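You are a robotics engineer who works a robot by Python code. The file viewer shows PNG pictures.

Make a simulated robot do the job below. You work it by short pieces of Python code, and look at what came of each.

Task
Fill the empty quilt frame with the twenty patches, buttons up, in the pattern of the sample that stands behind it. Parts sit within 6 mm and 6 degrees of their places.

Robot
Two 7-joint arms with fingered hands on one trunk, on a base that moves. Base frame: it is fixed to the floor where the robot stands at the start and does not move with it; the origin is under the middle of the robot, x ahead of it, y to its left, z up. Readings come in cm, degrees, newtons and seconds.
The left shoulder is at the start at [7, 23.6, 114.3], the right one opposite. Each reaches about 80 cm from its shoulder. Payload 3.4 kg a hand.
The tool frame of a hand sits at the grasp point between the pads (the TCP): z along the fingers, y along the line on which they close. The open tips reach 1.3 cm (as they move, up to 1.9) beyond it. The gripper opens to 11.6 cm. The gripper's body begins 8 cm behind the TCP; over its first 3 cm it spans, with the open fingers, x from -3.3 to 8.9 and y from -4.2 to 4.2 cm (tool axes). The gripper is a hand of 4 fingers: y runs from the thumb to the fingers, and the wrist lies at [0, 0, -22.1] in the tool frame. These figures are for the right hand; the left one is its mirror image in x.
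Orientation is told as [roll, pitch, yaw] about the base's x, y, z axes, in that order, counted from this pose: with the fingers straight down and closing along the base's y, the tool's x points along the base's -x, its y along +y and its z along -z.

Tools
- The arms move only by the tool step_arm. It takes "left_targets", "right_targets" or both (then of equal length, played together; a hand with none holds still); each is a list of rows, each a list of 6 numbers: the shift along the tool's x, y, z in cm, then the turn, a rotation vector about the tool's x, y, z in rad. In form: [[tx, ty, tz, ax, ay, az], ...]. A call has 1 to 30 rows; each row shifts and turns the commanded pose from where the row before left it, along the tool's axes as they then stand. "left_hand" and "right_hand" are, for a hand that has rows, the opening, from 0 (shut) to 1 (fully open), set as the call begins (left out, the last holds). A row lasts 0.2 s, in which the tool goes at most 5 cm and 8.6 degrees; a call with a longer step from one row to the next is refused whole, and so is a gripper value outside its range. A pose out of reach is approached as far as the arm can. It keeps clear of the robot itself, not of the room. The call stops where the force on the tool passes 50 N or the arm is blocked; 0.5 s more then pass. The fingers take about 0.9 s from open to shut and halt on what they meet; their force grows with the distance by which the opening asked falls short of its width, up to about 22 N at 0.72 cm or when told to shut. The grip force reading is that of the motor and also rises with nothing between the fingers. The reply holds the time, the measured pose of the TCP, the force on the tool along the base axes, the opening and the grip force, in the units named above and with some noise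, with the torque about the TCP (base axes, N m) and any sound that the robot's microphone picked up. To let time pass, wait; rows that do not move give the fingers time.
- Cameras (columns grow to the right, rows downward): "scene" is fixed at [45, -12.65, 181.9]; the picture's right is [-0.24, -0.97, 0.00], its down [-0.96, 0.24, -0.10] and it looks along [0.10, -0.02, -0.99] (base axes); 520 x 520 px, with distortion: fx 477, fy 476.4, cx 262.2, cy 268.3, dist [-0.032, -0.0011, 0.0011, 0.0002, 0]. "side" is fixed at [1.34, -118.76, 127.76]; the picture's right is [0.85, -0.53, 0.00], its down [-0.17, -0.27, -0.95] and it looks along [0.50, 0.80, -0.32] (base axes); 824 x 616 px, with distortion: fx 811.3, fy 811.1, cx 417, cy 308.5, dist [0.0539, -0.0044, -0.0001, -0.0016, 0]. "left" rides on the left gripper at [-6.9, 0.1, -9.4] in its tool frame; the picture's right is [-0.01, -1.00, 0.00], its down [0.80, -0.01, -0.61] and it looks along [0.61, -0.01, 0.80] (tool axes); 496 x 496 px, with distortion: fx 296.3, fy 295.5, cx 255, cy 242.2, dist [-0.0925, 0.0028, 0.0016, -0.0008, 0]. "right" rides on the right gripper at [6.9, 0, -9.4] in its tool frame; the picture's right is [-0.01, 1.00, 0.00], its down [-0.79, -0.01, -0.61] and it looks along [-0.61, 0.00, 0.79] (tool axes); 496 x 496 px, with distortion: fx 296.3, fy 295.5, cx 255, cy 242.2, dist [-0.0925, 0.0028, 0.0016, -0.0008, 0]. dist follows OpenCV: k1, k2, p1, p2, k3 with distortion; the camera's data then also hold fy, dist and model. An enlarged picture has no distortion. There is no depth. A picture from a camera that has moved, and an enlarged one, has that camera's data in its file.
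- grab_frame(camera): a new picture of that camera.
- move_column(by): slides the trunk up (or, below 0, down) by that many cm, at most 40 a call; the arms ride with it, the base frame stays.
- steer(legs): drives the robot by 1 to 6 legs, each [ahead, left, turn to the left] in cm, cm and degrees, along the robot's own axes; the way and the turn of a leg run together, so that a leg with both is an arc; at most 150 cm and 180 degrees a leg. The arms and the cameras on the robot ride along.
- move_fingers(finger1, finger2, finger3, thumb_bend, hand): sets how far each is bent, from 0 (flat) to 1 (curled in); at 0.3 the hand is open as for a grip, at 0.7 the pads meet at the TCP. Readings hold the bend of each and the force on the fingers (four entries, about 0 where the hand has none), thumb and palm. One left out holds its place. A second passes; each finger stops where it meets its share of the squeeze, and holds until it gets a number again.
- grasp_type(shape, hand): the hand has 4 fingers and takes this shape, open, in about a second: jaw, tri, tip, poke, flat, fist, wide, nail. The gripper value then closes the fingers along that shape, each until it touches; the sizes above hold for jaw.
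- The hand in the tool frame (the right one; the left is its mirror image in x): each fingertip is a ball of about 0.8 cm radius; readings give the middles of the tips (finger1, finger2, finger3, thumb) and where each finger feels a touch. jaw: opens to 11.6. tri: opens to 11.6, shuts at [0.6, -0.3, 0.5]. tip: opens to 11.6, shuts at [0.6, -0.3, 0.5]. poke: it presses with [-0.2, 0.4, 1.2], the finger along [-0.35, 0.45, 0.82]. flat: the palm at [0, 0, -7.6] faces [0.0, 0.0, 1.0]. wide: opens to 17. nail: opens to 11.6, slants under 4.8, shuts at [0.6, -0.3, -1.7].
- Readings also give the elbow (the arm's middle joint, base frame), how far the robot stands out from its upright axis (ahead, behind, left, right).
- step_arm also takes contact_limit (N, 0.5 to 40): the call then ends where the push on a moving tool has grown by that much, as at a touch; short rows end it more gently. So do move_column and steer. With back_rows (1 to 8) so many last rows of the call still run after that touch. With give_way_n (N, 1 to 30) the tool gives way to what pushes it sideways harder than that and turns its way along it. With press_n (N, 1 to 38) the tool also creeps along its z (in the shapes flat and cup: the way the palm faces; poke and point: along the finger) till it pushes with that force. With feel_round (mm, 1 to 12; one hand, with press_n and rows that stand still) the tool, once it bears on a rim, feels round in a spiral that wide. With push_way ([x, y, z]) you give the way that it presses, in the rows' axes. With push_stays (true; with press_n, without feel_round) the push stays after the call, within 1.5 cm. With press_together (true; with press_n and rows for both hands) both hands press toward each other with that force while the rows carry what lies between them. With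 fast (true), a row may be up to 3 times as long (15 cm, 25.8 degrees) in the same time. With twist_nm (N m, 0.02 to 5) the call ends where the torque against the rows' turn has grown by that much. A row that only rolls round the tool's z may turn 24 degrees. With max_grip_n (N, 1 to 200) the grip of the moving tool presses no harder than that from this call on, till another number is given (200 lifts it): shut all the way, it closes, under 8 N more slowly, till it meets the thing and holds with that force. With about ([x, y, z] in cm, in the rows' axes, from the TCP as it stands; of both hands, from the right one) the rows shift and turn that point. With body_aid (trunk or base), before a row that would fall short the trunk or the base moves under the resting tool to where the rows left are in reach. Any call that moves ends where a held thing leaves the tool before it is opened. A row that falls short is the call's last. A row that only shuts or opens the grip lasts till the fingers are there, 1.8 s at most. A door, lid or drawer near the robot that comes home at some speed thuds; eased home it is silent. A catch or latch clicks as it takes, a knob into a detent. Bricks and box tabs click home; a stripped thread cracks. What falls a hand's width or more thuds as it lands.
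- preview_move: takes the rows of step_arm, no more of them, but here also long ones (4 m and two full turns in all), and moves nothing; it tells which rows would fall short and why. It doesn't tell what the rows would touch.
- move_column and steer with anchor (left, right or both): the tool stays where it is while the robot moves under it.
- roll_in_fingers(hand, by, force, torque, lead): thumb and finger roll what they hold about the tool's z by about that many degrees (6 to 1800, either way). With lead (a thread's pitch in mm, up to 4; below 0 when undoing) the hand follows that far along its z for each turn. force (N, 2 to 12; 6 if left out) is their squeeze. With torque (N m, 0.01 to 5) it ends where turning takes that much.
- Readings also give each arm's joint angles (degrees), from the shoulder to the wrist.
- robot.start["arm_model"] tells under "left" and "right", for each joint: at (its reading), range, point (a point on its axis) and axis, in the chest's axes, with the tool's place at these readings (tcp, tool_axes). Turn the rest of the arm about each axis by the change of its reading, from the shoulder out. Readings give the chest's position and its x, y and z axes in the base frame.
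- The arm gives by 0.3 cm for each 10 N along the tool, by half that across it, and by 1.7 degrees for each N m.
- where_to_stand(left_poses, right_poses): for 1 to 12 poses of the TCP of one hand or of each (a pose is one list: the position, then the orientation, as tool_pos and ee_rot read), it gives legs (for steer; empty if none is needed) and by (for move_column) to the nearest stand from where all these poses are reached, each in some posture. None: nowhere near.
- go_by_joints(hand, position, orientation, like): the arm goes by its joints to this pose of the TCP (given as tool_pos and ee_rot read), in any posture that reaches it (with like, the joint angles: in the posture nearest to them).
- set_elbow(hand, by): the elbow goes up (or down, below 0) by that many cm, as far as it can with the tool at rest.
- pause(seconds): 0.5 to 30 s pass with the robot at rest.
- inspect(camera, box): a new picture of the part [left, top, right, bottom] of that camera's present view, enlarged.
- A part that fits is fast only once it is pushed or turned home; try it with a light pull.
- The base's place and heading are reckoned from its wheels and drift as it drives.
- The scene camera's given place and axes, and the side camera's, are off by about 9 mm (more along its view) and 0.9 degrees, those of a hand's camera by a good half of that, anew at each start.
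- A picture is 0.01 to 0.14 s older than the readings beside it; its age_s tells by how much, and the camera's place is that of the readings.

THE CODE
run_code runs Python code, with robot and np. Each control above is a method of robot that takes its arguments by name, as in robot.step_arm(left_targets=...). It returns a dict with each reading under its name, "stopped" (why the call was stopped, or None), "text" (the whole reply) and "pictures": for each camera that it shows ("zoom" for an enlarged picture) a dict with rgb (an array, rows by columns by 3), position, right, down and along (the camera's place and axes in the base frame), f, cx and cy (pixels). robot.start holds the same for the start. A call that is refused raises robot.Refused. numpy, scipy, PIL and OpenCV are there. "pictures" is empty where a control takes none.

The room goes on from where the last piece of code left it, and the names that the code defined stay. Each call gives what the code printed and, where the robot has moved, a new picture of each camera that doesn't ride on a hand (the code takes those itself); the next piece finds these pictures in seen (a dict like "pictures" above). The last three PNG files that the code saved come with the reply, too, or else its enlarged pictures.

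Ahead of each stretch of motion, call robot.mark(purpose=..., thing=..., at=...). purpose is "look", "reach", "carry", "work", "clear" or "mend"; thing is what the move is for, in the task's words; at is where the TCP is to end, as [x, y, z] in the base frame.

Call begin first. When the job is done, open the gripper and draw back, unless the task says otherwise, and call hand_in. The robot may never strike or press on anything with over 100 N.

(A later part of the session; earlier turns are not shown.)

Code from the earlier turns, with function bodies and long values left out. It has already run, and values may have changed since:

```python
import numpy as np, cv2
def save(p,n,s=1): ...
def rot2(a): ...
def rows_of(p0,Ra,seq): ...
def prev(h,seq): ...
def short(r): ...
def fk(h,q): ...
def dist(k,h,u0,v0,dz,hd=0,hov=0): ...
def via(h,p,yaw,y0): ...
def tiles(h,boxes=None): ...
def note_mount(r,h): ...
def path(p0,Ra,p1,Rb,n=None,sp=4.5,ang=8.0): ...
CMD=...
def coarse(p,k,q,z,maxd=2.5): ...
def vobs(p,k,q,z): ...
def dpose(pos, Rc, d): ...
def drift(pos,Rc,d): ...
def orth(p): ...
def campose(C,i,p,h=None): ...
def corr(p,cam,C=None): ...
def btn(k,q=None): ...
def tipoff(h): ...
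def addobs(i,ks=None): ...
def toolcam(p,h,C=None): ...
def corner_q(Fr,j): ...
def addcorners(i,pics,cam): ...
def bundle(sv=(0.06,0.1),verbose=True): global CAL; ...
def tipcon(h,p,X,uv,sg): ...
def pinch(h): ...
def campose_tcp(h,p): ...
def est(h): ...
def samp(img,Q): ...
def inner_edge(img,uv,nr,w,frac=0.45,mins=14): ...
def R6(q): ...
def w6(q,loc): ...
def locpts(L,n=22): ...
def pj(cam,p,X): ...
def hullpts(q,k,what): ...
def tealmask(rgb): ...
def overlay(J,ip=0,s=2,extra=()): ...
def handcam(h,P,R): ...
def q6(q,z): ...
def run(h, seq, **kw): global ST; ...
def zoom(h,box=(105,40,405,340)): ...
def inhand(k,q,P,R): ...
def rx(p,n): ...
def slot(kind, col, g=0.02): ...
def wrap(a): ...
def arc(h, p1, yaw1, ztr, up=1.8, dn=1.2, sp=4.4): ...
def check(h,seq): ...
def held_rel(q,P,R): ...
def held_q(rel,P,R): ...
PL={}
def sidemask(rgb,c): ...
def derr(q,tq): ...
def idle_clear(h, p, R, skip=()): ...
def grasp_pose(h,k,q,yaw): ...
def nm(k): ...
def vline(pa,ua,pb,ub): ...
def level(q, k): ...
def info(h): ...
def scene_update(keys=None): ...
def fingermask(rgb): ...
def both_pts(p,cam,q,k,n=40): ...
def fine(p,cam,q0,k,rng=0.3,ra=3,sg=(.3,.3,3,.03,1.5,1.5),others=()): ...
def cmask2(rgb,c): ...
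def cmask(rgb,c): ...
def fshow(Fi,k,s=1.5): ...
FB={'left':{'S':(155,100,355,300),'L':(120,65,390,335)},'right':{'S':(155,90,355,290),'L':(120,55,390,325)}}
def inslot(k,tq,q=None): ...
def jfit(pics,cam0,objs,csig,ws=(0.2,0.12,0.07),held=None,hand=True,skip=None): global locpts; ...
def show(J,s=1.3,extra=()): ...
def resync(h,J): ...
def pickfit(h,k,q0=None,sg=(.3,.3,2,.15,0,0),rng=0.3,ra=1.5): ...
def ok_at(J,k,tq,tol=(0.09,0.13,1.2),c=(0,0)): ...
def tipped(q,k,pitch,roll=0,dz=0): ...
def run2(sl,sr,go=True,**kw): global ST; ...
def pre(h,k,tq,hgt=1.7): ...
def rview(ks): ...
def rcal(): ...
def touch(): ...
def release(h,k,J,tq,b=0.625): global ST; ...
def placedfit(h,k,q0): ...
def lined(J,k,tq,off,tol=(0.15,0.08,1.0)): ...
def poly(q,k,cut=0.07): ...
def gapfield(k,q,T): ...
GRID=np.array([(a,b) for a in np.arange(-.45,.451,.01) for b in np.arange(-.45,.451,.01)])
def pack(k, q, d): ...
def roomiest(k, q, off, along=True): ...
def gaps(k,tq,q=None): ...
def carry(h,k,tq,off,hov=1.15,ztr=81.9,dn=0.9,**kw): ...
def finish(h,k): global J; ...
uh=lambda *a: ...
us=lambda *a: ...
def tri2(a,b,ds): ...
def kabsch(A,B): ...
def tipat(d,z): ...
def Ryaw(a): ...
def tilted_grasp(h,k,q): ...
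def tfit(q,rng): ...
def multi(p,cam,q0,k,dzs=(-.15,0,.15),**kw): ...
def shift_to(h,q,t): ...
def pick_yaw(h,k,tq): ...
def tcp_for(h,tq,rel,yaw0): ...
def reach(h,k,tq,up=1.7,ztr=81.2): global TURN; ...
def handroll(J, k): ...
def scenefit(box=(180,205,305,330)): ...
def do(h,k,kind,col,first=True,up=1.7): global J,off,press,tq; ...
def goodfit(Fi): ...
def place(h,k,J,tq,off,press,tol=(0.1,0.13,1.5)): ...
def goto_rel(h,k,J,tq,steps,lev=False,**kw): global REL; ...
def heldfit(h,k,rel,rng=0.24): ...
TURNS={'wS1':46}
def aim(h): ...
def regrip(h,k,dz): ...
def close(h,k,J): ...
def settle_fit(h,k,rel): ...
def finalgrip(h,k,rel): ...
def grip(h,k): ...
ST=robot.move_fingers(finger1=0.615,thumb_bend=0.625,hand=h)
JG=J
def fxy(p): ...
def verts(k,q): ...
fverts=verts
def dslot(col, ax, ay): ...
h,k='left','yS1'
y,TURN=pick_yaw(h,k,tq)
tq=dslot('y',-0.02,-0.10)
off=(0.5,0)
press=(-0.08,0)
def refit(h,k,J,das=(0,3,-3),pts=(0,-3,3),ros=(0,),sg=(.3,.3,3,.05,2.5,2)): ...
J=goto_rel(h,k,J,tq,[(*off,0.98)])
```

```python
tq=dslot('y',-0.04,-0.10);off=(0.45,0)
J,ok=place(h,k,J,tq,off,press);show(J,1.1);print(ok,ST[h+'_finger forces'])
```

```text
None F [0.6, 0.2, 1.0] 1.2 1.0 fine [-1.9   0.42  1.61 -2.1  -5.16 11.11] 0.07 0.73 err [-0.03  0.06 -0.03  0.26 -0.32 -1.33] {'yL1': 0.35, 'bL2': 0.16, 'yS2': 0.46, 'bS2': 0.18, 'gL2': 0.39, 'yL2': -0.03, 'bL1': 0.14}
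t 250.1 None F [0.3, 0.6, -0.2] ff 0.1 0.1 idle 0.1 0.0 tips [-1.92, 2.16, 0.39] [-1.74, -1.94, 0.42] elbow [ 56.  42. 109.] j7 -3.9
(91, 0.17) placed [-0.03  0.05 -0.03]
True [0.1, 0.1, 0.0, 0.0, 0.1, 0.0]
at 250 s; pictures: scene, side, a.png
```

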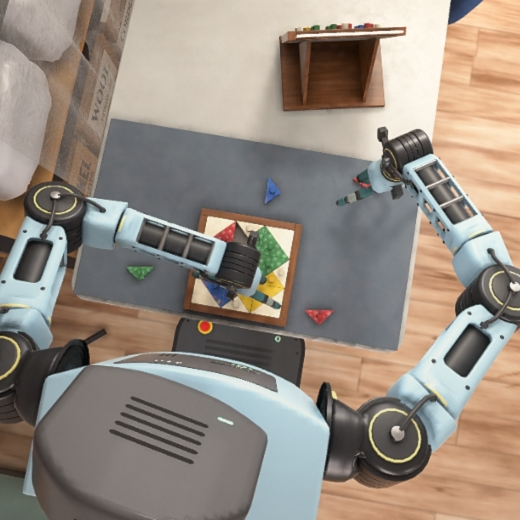

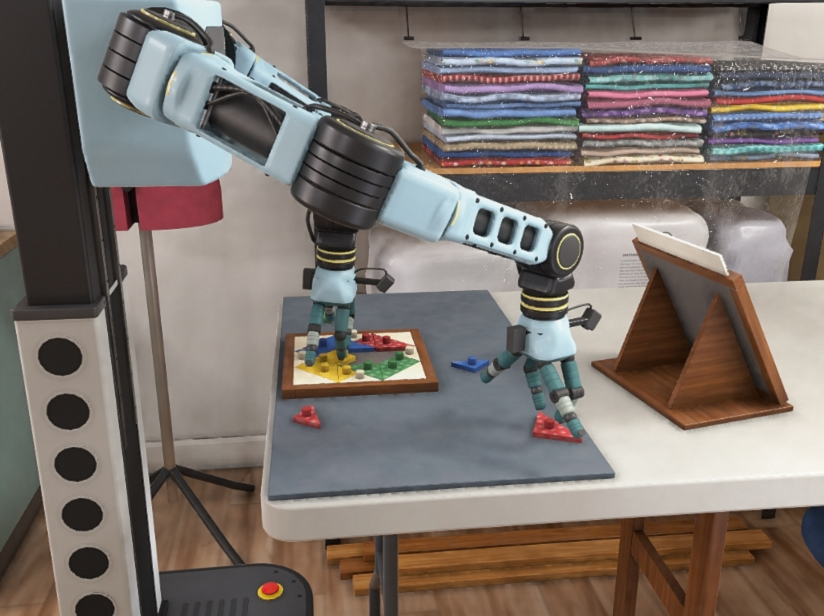

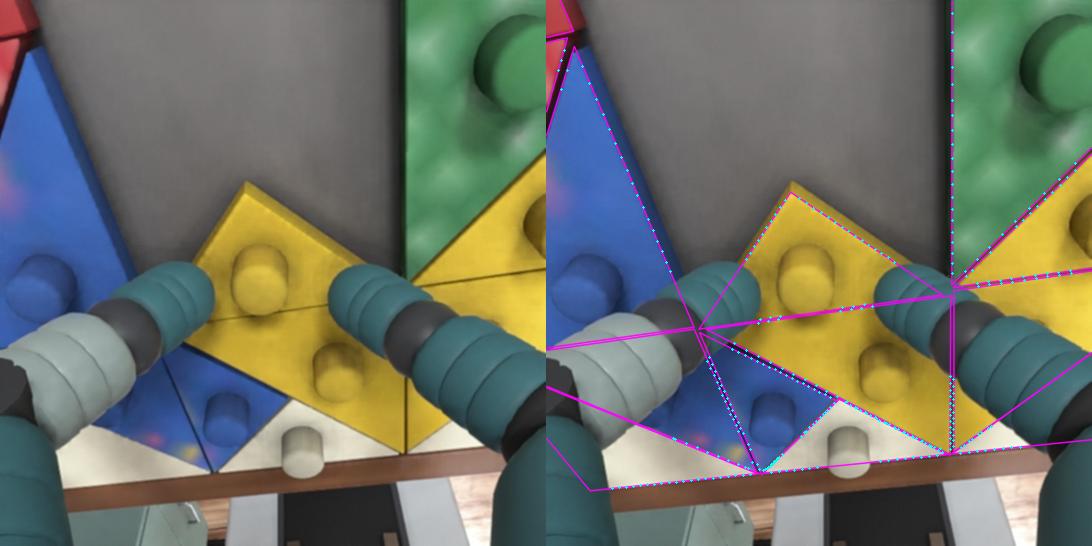

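```python
ok=reach('left','gS2',slot('D','g'));TURNS['gS2']=TURN;info('left');print(ok,ST['stands out'])
if ok:
    h,k='right','rL2';TURN=TURNS['rL2']
    tq=slot('B','r');scene_update()
    tq=pack(k,tq,np.array([-1.2,1])@rot2(-135));off=roomiest(k,tq,(0.3,0.62),np.array([1,0])@rot2(-135));press=(-0.01,-0.09)
    print(fverts(k,tq),gaps(k,tq),gaps(k,tq,tq+np.r_[rot2(tq[2])@off,0,0,0,0]))
    robot.mark(purpose='reach',thing=nm(k),at=(CMD[h][0]-[0,0,1.7]).tolist())
    J=grip(h,k)
    if J: save(fshow(J['Fi'],k),'a.png')
    print(J is not None)
```

```text
gS2 yaw 10 turn -100 idle room 6.37
t 252.9 None F [0.8, -0.8, 0.3] ff 0.0 0.0 idle 0.0 0.1 tips [-1.93, 2.18, 0.4] [-1.81, -1.94, 0.55] elbow [ 43.  61. 116.] j7 -0.4
True [61.8, 26.3, 54.9, 46.0]
scene [ 0.01 -0.    0.02] yL2 [-0.03, 0.05, 0.09] 66; yS1 [-0.03, 0.04, -0.06] 66
packed [-0.05 -0.11] -0.01
room [0.36 0.56] 0.14
[[-3.33  3.41]
 [ 3.15  3.41]
 [-3.33  9.9 ]] {'wC0': 0.07, 'rL1': -0.01, 'gL1': 0.27, 'rS1': 0.26, 'gL2': 0.3, 'wS1': -0.01, 'gS1': 0.13, 'bL1': 0.28, 'rail': 0.04} {'rL1': 0.14, 'gL1': 0.52, 'rS1': 0.36, 'gL2': 0.14, 'wS1': 0.35, 'gS1': 0.49, 'bL1': 0.22}
seen [-0.16 -0.01 -0.06 -0.01] (0.08, 0.81)
down [-0.   -0.09  0.05] (0.11, 0.83)
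t 255.9 None F [0.0, 0.1, 0.8] ff 1.9 2.1 idle 0.0 0.0 tips [1.89, 1.63, 0.59] [1.95, -0.95, 0.61] elbow [ 53. -26. 113.] j7 -80.3
['right_touch: [[2.0, 1.0, 0.6], -, -, [2.02, -0.35, 0.62]]']
held [ 1.92  0.21  1.61 -0.66 -0.06  0.16] (0.1, 0.69)
True
at 256 s; pictures: scene, side, a.png
```

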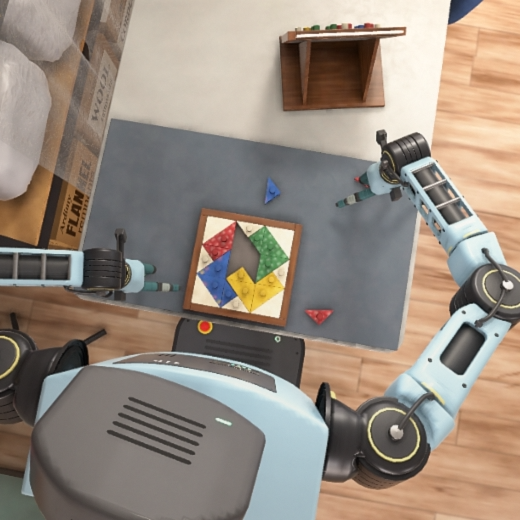

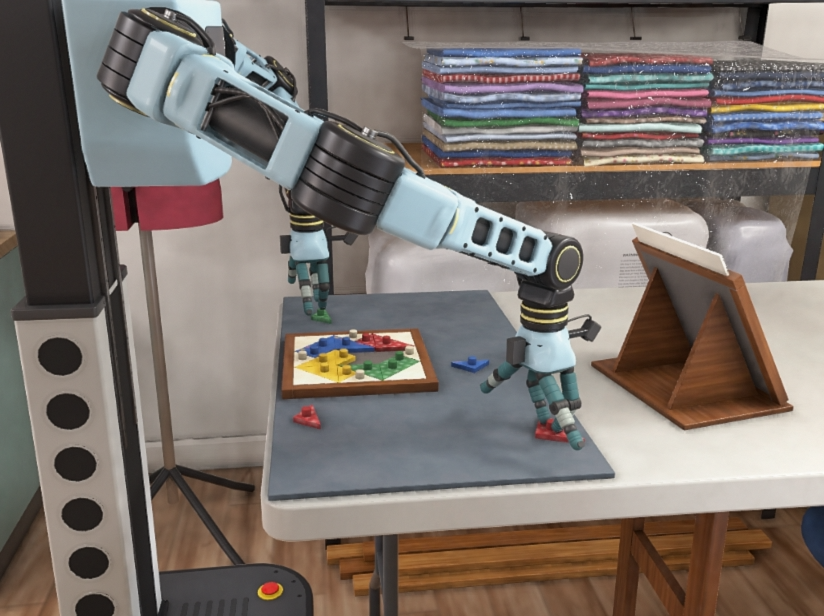

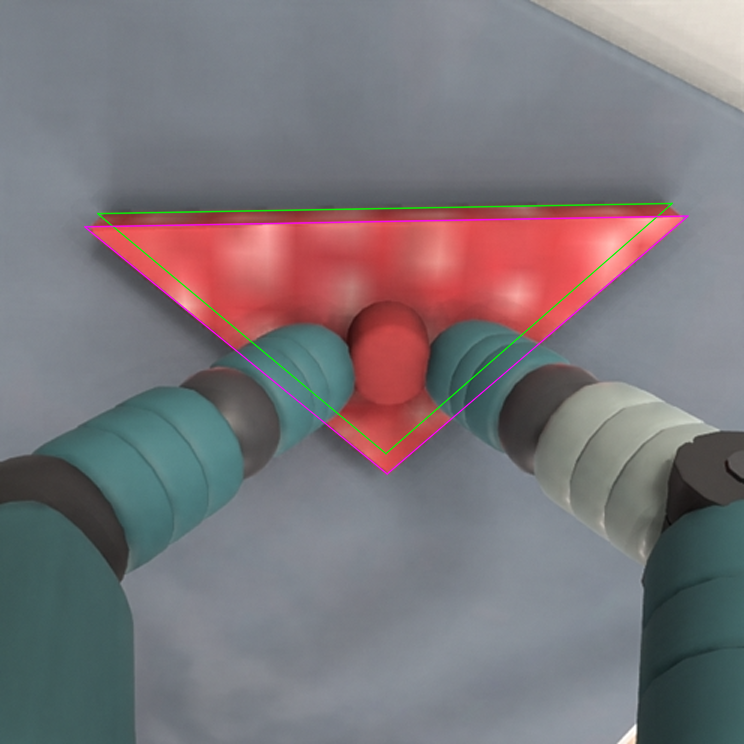

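```python
J=carry(h,k,tq,off,hov=1.15,dn=1.0)
if J:
    print(gaps(k,tq,J['Q'][k]),goodfit(J['Fi']));show(J,1.1)
```

```text
t 259.6 None F [-0.5, 0.1, 0.1] ff 2.4 2.3 idle 0.0 0.1 tips [1.86, 1.67, 0.58] [1.79, -0.87, 0.44] elbow [ 55. -14. 106.] j7 39.9
fine [ 1.95  0.3   1.63 -3.29 -1.49  0.04] 0.15 0.8 cam [ 0.1   0.01 -0.01 -0.14 -0.07  0.08] 1285 err [ 0.21  0.75  0.16  1.01 -2.84 -1.32]
{'rL1': 0.37, 'gL1': 0.36, 'rS1': 0.6, 'gL2': -0.1, 'wS1': 0.21, 'gS1': 0.33, 'bL1': 0.46} True
at 260 s; pictures: scene, side, a.png
```

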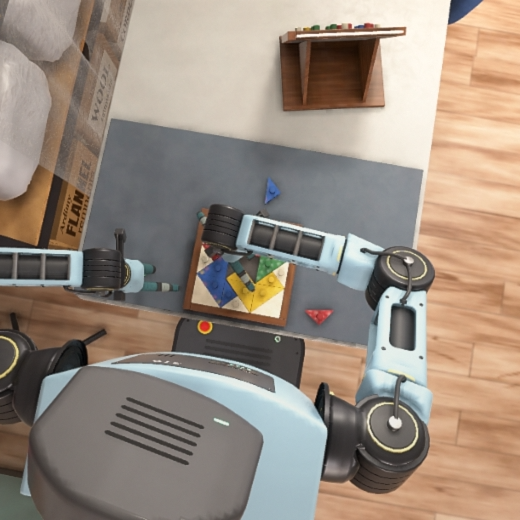

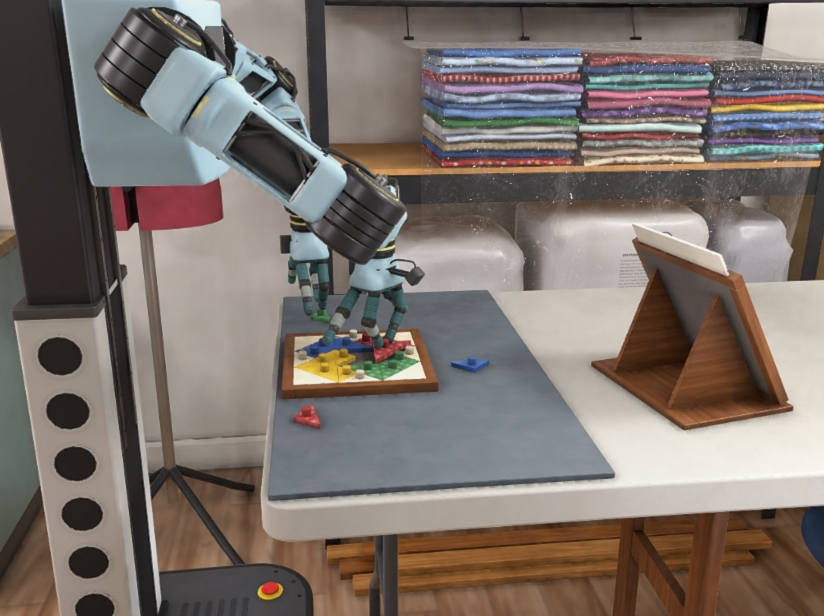

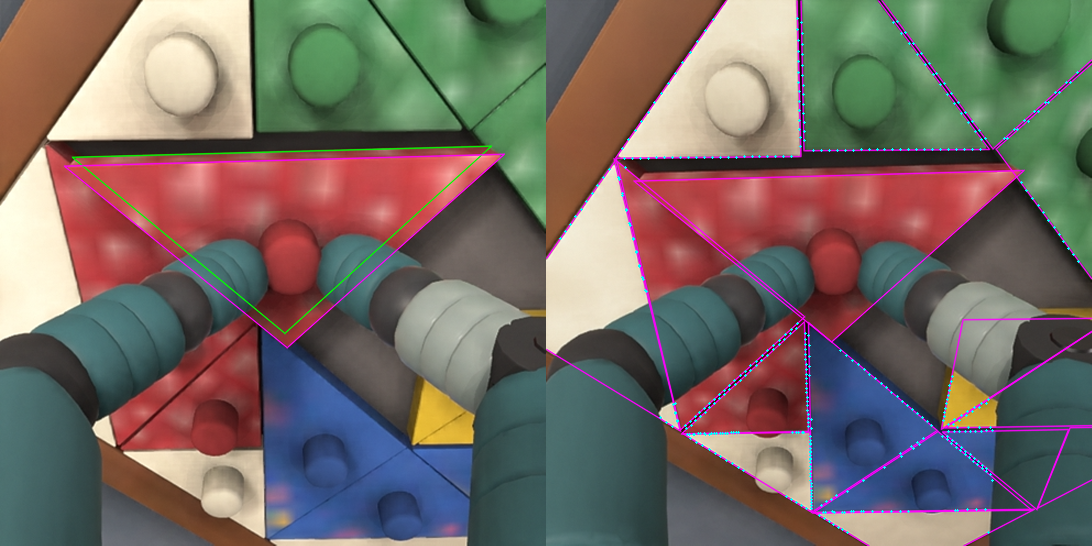

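```python
J=goto_rel(h,k,J,tq,[(*off,0.98)])
g=gaps(k,tq,J['Q'][k])
if min(g.values())>0.0 and goodfit(J['Fi']):
    J,ok=place(h,k,J,tq,off,press);print(ok)
show(J,1.1)
```

```text
None F [0.4, 0.7, -0.2] 2.3 2.4 fine [ 1.95  0.32  1.63 -4.26 -1.63 -0.22] 0.12 0.83 err [ 0.4   0.47 -0.57  0.97 -1.01 -0.33] {'wC0': 0.53, 'rL1': 0.03, 'rS1': 0.25, 'gL2': 0.25, 'wS1': 0.35, 'gS1': 0.54, 'bL1': 0.11}
None F [-0.6, 0.4, -0.1] 3.1 2.0 fine [ 1.95  0.36  1.65 -3.05 -1.32 -0.23] 0.18 0.75 err [ 0.02  0.02 -0.15  0.31  1.29  0.36] {'wC0': 0.08, 'rL1': -0.02, 'gL1': 0.28, 'rS1': 0.24, 'gL2': 0.29, 'wS1': 0.01, 'gS1': 0.17, 'bL1': 0.25, 'rail': 0.06}
t 262.8 None F [0.6, -0.2, -0.1] ff 0.0 0.1 idle 0.0 0.1 tips [1.94, 2.29, 0.46] [1.75, -1.85, 0.45] elbow [ 55. -12. 107.] j7 37.9
(128, 0.4) placed [ 0.    0.03 -0.17]
True
at 263 s; pictures: scene, side, a.png
```

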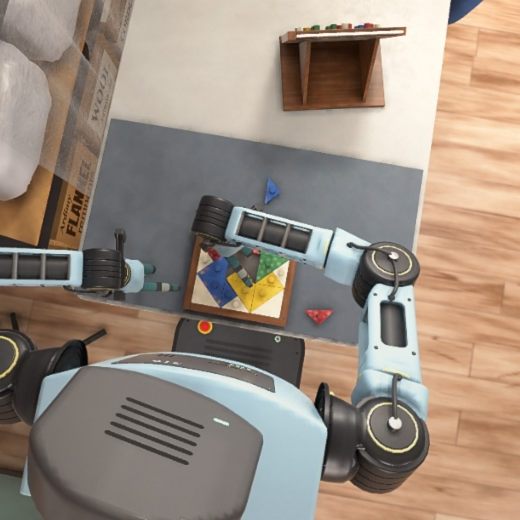

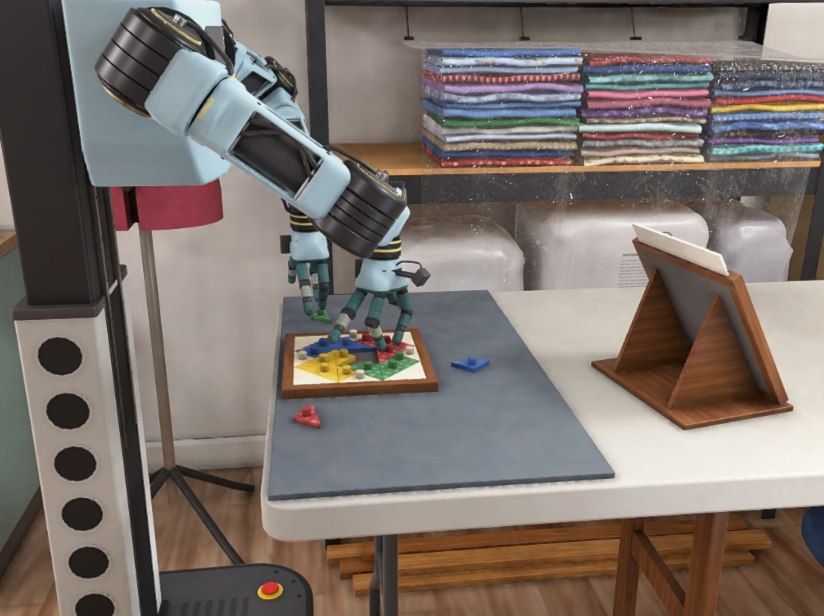

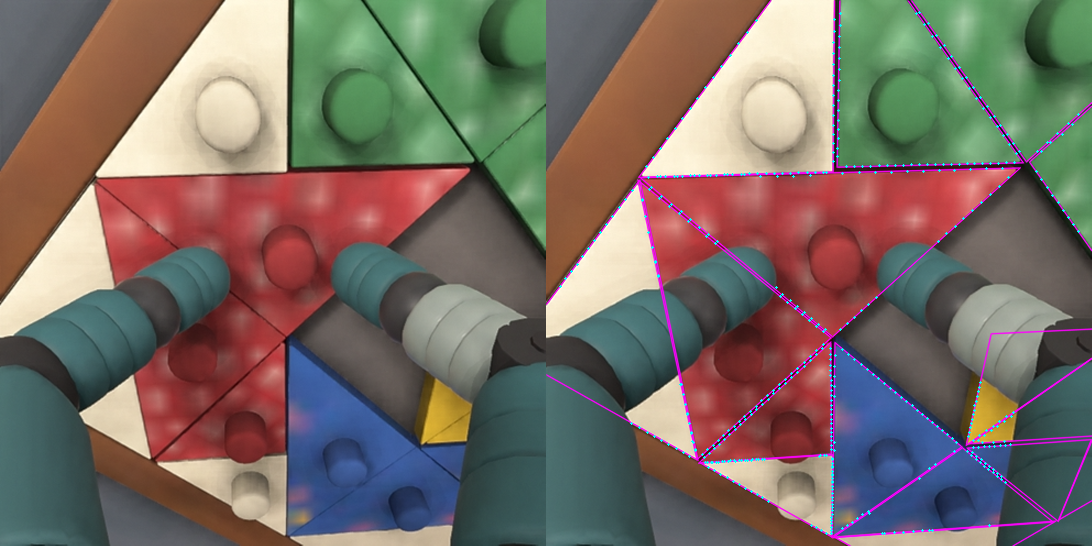

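```python
h,k='right','rS2';tq=dslot('r',0.0,0.17);J=None
if reach(h,k,tq):
    info(h);scene_update()
    for kk in('rL2','yS1','bL1','gL2','yL2'): print(kk,fverts(kk,PL[kk][0]).round(2).tolist())
    print(gaps(k,tq))
    J=grip(h,k)
    if J: save(fshow(J['Fi'],k),'a.png')
print(J is not None)
```

```text
rS2 yaw 189 turn -9 idle room 7.79
t 265.3 None F [0.0, 0.1, 0.3] ff 0.0 0.0 idle 0.0 0.0 tips [1.94, 2.29, 0.46] [1.8, -1.99, 0.46] elbow [ 44. -34. 114.] j7 -9.3
scene [ 0.01 -0.    0.02] rL1 [-0.06, 0.03, 0.1] 66; yL2 [-0.03, 0.05, 0.1] 66; rL2 [-0.03, 0.05, -0.21] 66
rL2 [[-3.29, 3.41], [3.2, 3.38], [-3.27, 9.89]]
yS1 [[-0.09, -0.13], [-3.33, -3.37], [3.15, -3.37]]
bL1 [[-3.44, -3.27], [-3.41, 3.22], [-9.92, -3.24]]
gL2 [[3.39, 3.35], [3.38, -3.13], [9.87, 3.35]]
yL2 [[3.35, -3.35], [-3.14, -3.33], [3.33, -9.83]]
{'rL1': 0.19, 'gL1': 0.19, 'rS1': 0.38, 'gL2': 0.2, 'gS1': 0.16, 'bL1': 0.31, 'yS1': 0.27, 'rL2': -0.02}
seen [-0.08  0.02  0.04 -0.04] (0.08, 0.83)
down [-0.03  0.28  0.08] (0.09, 0.71)
down [-0.12 -0.01  0.05] (0.07, 0.78)
t 267.5 None F [0.1, 0.6, 0.7] ff 0.0 0.0 idle 0.0 0.0 tips [1.94, 2.29, 0.46] [1.8, -1.99, 0.46] elbow [ 45. -33. 113.] j7 -8.3
False
at 267 s; pictures: scene, side, a.png
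```

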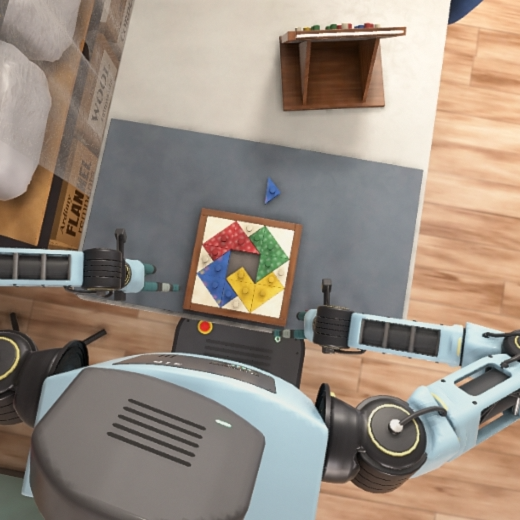

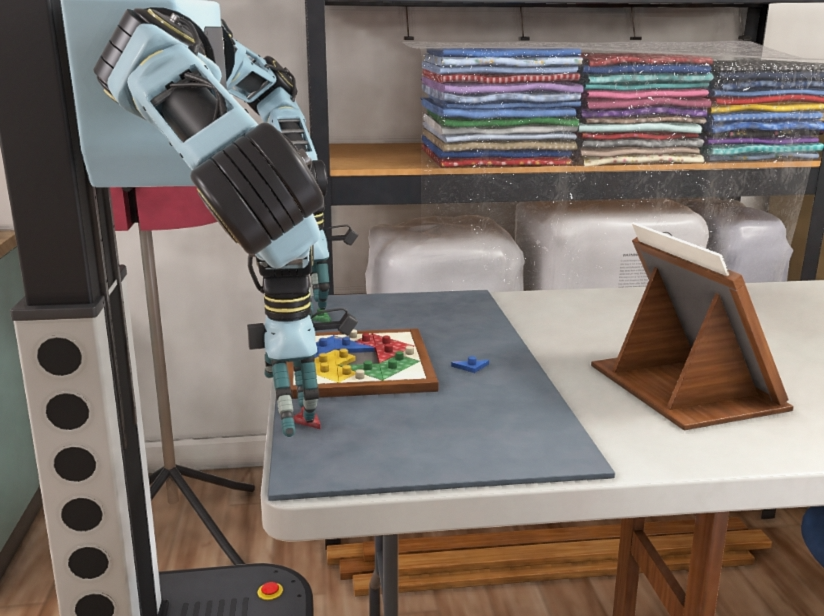

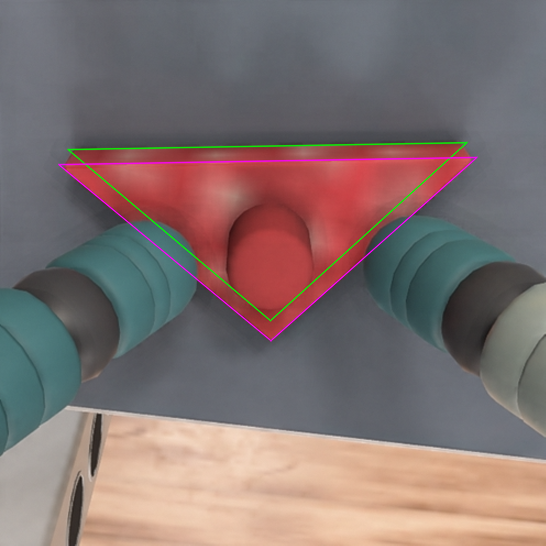

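```python
J=close(h,k,JG)
if J:
    tq=dslot('r',0.0,0.15);off=(0.13,0.0);press=(-0.08,0)
    J=carry(h,k,tq,off,hov=1.1,dn=1.0)
    if J: print(gaps(k,tq,J['Q'][k]),goodfit(J['Fi']));show(J,1.1)
```

```text
t 268.8 None F [-0.7, 0.8, 1.9] ff 4.2 3.4 idle 0.0 0.0 tips [1.9, 1.55, 0.64] [1.91, -1.01, 0.45] elbow [ 45. -34. 114.] j7 -8.3
['right_touch: [[2.07, 1.38, 0.98], -, -, [1.9, -0.47, 0.57]]']
held [ 1.76  0.23  1.63 -0.46  0.37 -1.71] (0.37, 0.68)
t 271.5 None F [0.1, -0.3, -0.5] ff 2.6 2.8 idle 0.1 0.0 tips [1.89, 1.65, 0.69] [1.84, -0.84, 0.37] elbow [ 56. -16. 108.] j7 2.3
fine [ 1.74  0.21  1.64 -4.42  0.46 -0.34] 0.2 0.76 cam [ 0.09  0.07 -0.01 -0.02  0.03  0.05] 1367 err [ 0.07 -0.42  1.26  1.12 -3.76  0.61]
{'rL1': 0.16, 'rS1': -0.05, 'gS1': 0.46, 'bL1': -0.11, 'yS1': 0.35, 'rL2': -0.01} True
at 272 s; pictures: scene, side, a.png
```

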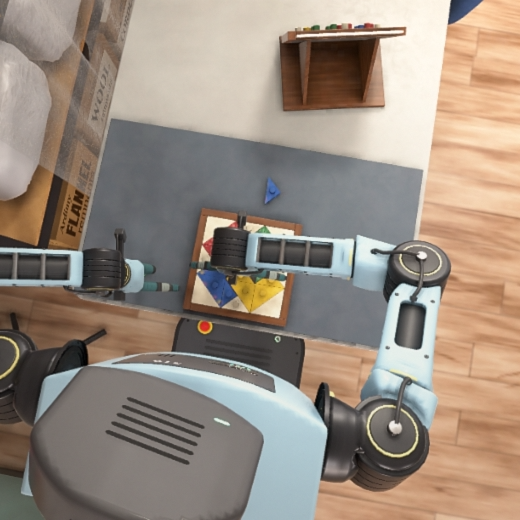

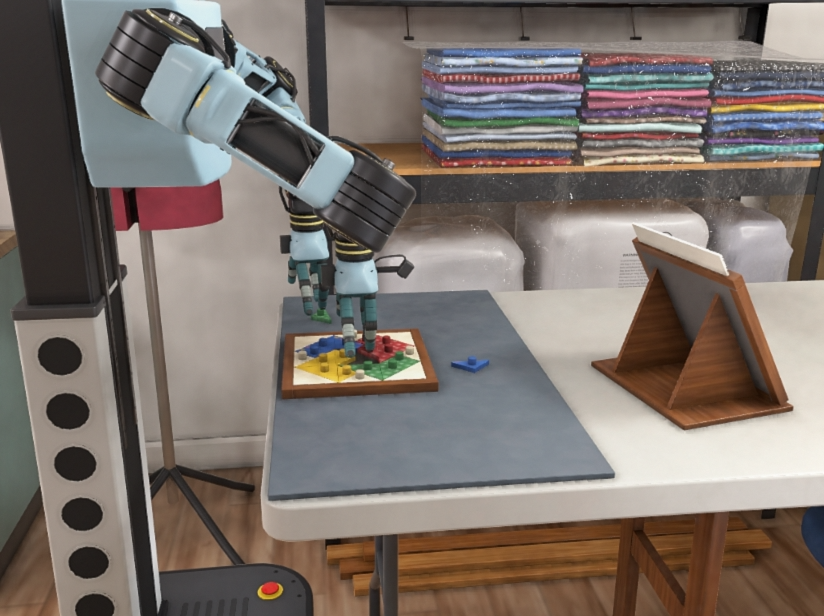

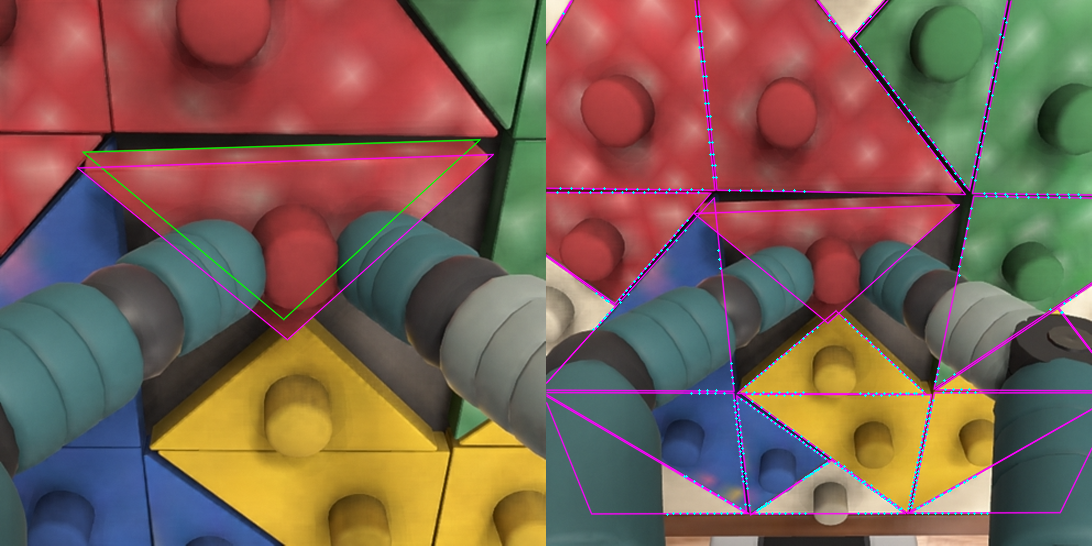

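```python
def insert(h,k,J,tq,off,press,room=0.02,n=2):
    for i in range(n):
        J=goto_rel(h,k,J,tq,[(*off,0.96)]);e=derr(J['Q'][k],tq);g=min(gaps(k,tq,J['Q'][k]).values())
        if not goodfit(J['Fi']) or ST['stopped']: return J,False
        if g>room and np.abs(e[4:]).max()<2.2: return place(h,k,J,tq,off,press,tol=(0.12,0.13,1.5))
    return J,False
J,ok=insert(h,k,J,tq,off,press);print(ok);show(J,1.1)
```

```text
None F [0.2, -0.5, 0.6] 2.5 2.7 fine [ 1.75  0.23  1.6  -6.93  0.63 -1.22] 0.19 0.78 err [ 0.18  0.1  -0.66  1.   -2.74  0.28] {'rL1': 0.35, 'gL1': 0.25, 'rS1': 0.45, 'gL2': 0.09, 'gS1': 0.4, 'bL1': 0.33, 'yS1': 0.18, 'rL2': 0.16}
None F [0.5, 1.0, 0.3] 2.6 2.6 fine [ 1.76  0.24  1.58 -7.63  0.76 -1.53] 0.16 0.79 err [ 0.07 -0.04 -0.3   1.04 -0.79  0.12] {'rL1': 0.19, 'gL1': 0.26, 'rS1': 0.32, 'gL2': 0.23, 'gS1': 0.27, 'bL1': 0.23, 'yS1': 0.18, 'rL2': 0.07}
None F [-1.2, 0.4, 0.6] 2.5 3.6 fine [ 1.72  0.23  1.56 -7.96  0.02 -1.16] 0.12 0.59 err [ 0.    0.11 -0.04  0.37 -0.02 -1.1 ] {'rL1': 0.3, 'gL1': 0.1, 'rS1': 0.47, 'gL2': 0.09, 'gS1': 0.19, 'bL1': 0.37, 'yS1': 0.34, 'rL2': 0.0}
t 275.2 None F [0.8, -0.1, 0.1] ff 0.0 0.1 idle 0.0 0.0 tips [1.87, 2.18, 0.58] [1.87, -1.91, 0.42] elbow [ 57. -13. 108.] j7 2.0
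(125, 0.4) placed [0.03 0.12 0.57]
True
at 275 s; pictures: scene, side, a.png
```

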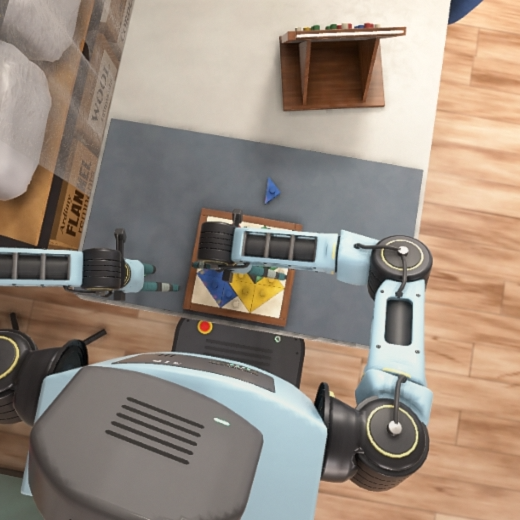

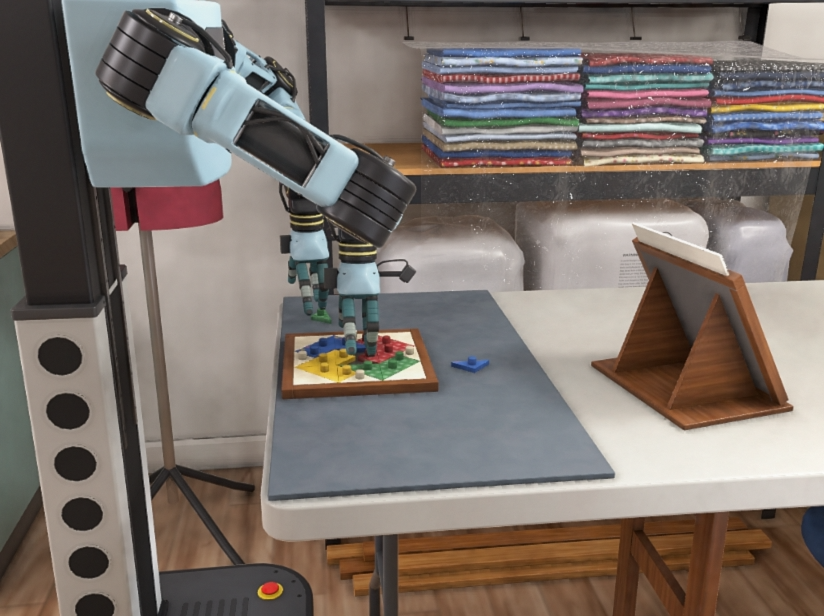

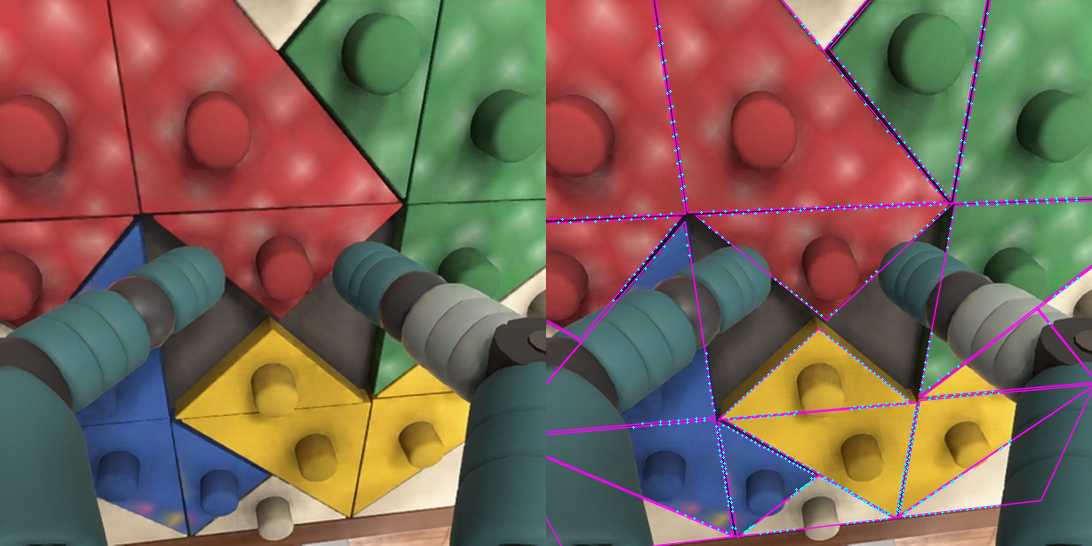

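```python
def centred(k,t):
    # the place in the hole that leaves the most room all round
    best=None
    for da in np.arange(-1,1.01,0.25):
        q=t.copy();q[2]+=da;G=np.min(list(gapfield(k,q,GRID).values()),0);j=G.argmax();q[:2]+=GRID[j]
        if best is None or G[j]-0.01*abs(da)>best[0]: best=(G[j]-0.01*abs(da),q)
    print('centred',derr(best[1],t)[:3],round(best[0],3));return best[1]
h,k='right','bS1';tq=slot('D','b');J=None
if reach(h,k,tq):
    info(h);scene_update()
    for kk in('rS2','rL2','yS1','bL1','gL2','yL2'): print(kk,fverts(kk,PL[kk][0]).round(2).tolist())
    tq=centred(k,dslot('b',-0.06,0.0));print(gaps(k,tq),fverts(k,tq))
    J=grip(h,k)
    if J: save(fshow(J['Fi'],k),'a.png')
print(J is not None)
```

```text
bS1 yaw 272 turn -2 idle room 2.88
t 278.5 None F [-0.5, 0.6, -0.3] ff 0.1 0.0 idle 0.1 0.0 tips [1.95, 2.2, 0.37] [1.9, -1.96, 0.43] elbow [ 59. -16. 114.] j7 -119.6
scene [ 0.01 -0.    0.02] yL2 [-0.03, 0.05, 0.08] 66; rL2 [-0.06, 0.01, 0.01] 66; rS2 [0.03, 0.11, 0.58] 66
rS2 [[0.14, 0.12], [3.35, 3.39], [-3.13, 3.33]]
rL2 [[-3.29, 3.41], [3.2, 3.38], [-3.27, 9.89]]
yS1 [[-0.09, -0.13], [-3.33, -3.37], [3.15, -3.37]]
bL1 [[-3.43, -3.27], [-3.4, 3.22], [-9.92, -3.24]]
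gL2 [[3.39, 3.35], [3.38, -3.13], [9.87, 3.35]]
yL2 [[3.35, -3.35], [-3.14, -3.33], [3.33, -9.83]]
centred [0.01 0.08 0.  ] 0.114
{'bL2': 0.32, 'rL1': 0.19, 'bS2': 0.42, 'rS1': 0.27, 'yL2': 0.28, 'bL1': 0.11, 'yS1': 0.12, 'rL2': 0.14, 'rS2': 0.12} [[-0.05  0.08]
 [-3.29  3.32]
 [-3.29 -3.16]]
seen [-0.08 -0.19  0.09 -0.01] (0.15, 0.69)
down [-0.01 -0.03 -0.02] (0.1, 0.61)
t 280.7 None F [-1.4, 0.3, 3.5] ff 3.2 3.6 idle 0.1 0.0 tips [1.89, 1.55, 0.62] [1.78, -1.12, 0.66] elbow [ 58. -15. 113.] j7 -120.9
['right_touch: [[2.03, 1.48, 1.3], -, -, [1.97, -0.54, 0.8]]']
held [ 1.87  0.19  1.58 -0.5   0.14  0.17] (0.26, 0.52)
True
at 281 s; pictures: scene, side, a.png
```

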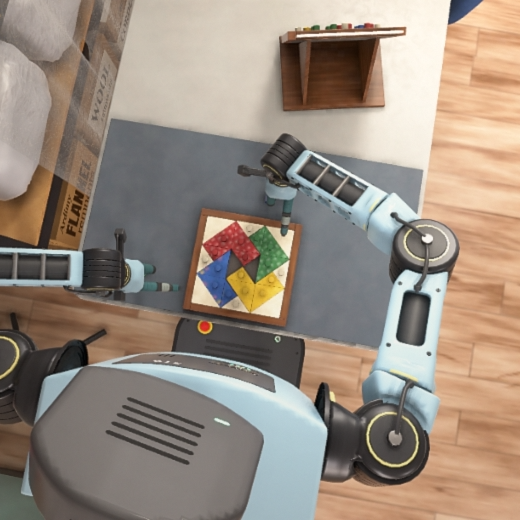

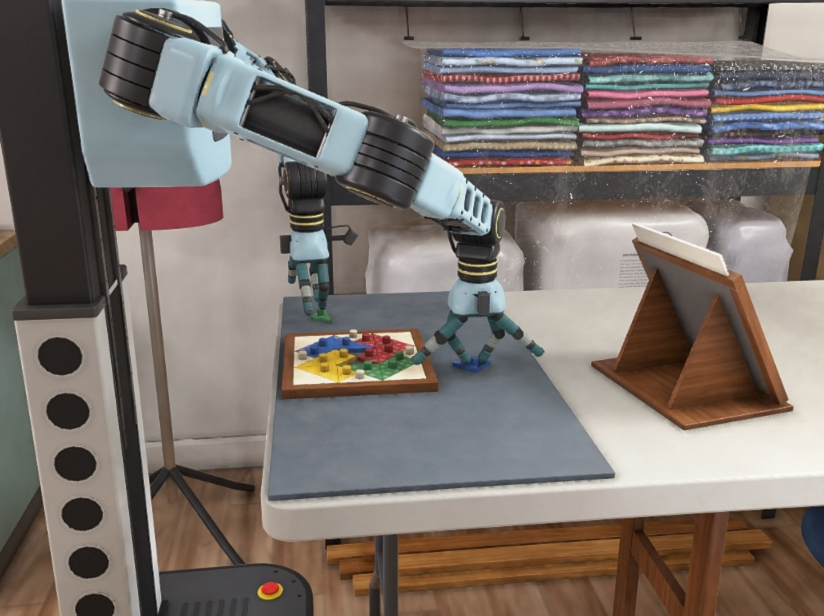

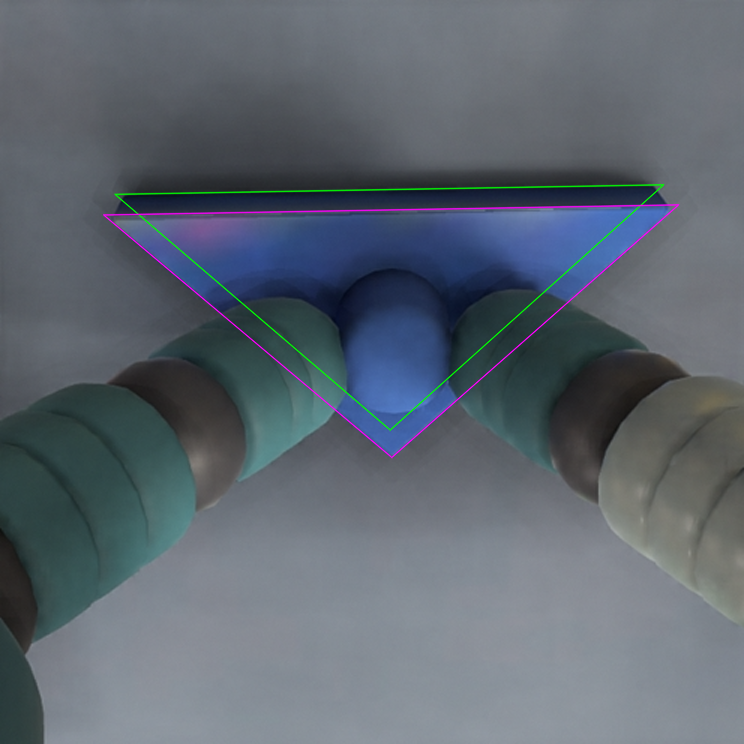

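```python
off=(0.0,0.0);press=(-0.1,0.0)
J=carry(h,k,tq,off,hov=1.15,dn=1.0)
if J: print(gaps(k,tq,J['Q'][k]),goodfit(J['Fi']));show(J,1.1);touch()
```

```text
t 282.8 None F [0.0, -0.6, 0.3] ff 2.6 3.1 idle 0.0 0.0 tips [1.91, 1.67, 0.66] [1.91, -0.85, 0.42] elbow [ 57. -16. 112.] j7 -81.0
fine [ 1.93  0.24  1.59 -1.97  0.2  -1.5 ] 0.1 0.56 cam [ 0.19  0.11 -0.02 -0.08 -0.01  0.01] 1283 err [-0.14  0.09 -1.4   0.84 -1.51  0.42]
{'bL2': 0.38, 'rL1': 0.06, 'bS2': 0.58, 'rS1': 0.2, 'yL2': 0.51, 'bL1': -0.07, 'yS1': 0.25, 'rL2': 0.03, 'rS2': 0.08} True
['right_touch: [[1.97, 1.16, 0.58], -, -, [1.97, -0.36, 0.59]]']
at 283 s; pictures: scene, side, a.png
```

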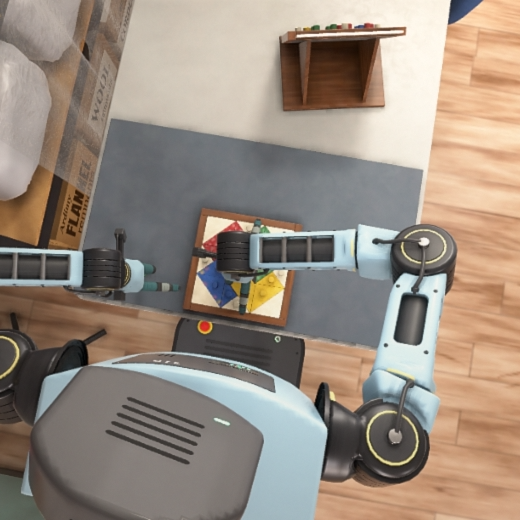

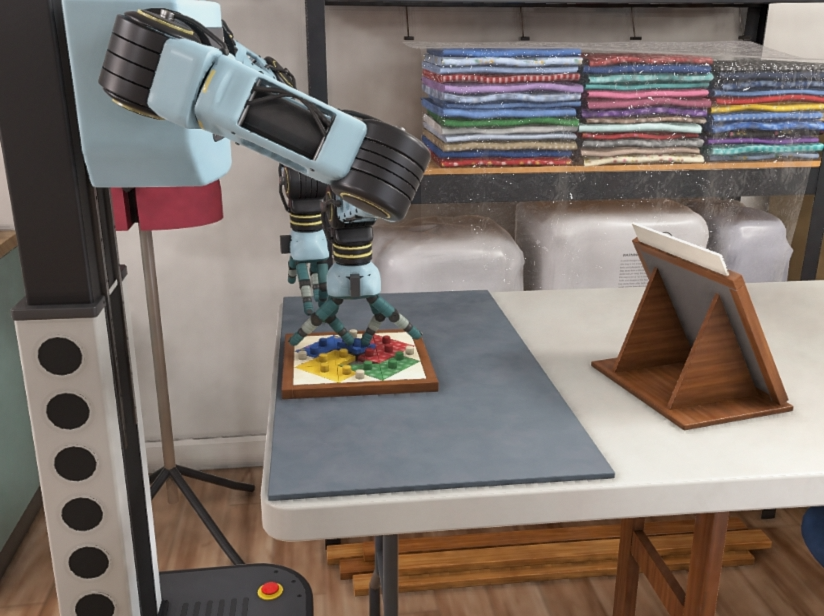

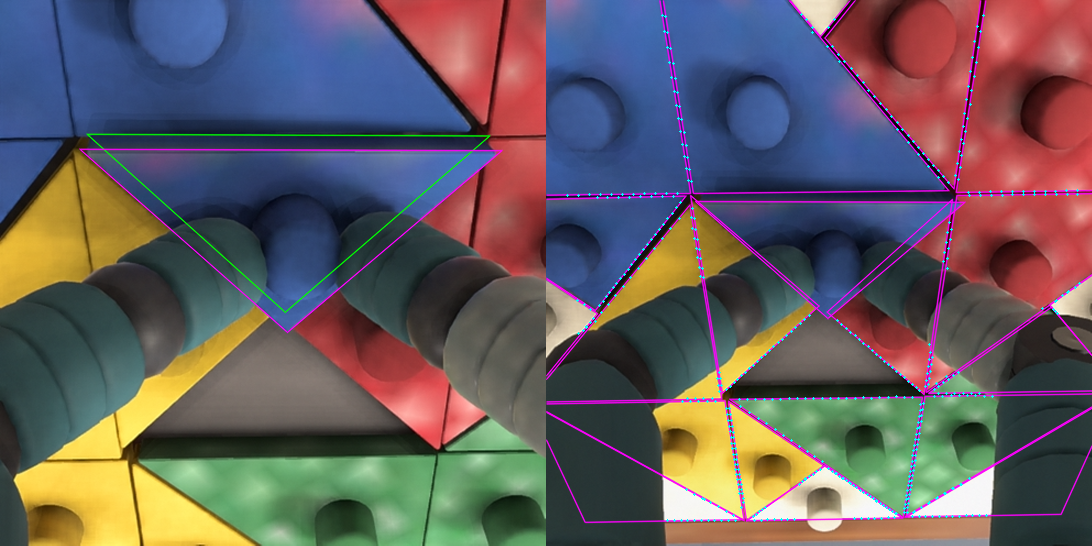

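```python
J,ok=insert(h,k,J,tq,off,press,room=0.03);print(ok);show(J,1.1)
```

```text
None F [-0.1, -0.9, -0.8] 2.5 3.1 fine [ 1.92  0.26  1.59 -3.52  0.22 -1.98] 0.18 0.62 err [-0.08  0.04 -0.8   0.98 -1.48 -0.12] {'bL2': 0.32, 'rL1': 0.12, 'bS2': 0.49, 'rS1': 0.23, 'yL2': 0.41, 'bL1': 0.02, 'yS1': 0.19, 'rL2': 0.09, 'rS2': 0.11}
None F [-0.7, -0.2, -0.2] 2.7 3.1 fine [ 1.93  0.26  1.58 -4.07  0.2  -2.12] 0.13 0.63 err [ 0.05  0.    0.04  0.94 -0.59 -0.1 ] {'bL2': 0.34, 'rL1': 0.2, 'bS2': 0.44, 'rS1': 0.31, 'yL2': 0.25, 'bL1': 0.16, 'yS1': 0.08, 'rL2': 0.13, 'rS2': 0.08}
None F [-0.2, -1.2, 0.6] 2.9 3.4 fine [ 1.9   0.26  1.6  -3.76 -1.03 -1.33] 0.27 0.64 err [-0.07 -0.08  0.72  0.33  0.16 -1.38] {'bL2': 0.22, 'rL1': 0.24, 'bS2': 0.33, 'rS1': 0.17, 'yL2': 0.24, 'bL1': 0.0, 'yS1': 0.08, 'rL2': 0.23, 'rS2': 0.25}
t 286.4 None F [0.1, 0.0, -0.7] ff 0.0 0.1 idle 0.0 0.0 tips [1.92, 2.16, 0.58] [1.98, -1.91, 0.47] elbow [ 58. -16. 112.] j7 -79.0
(102, 0.3) placed [-0.07 -0.08  0.07]
True
at 286 s; pictures: scene, side, a.png
```

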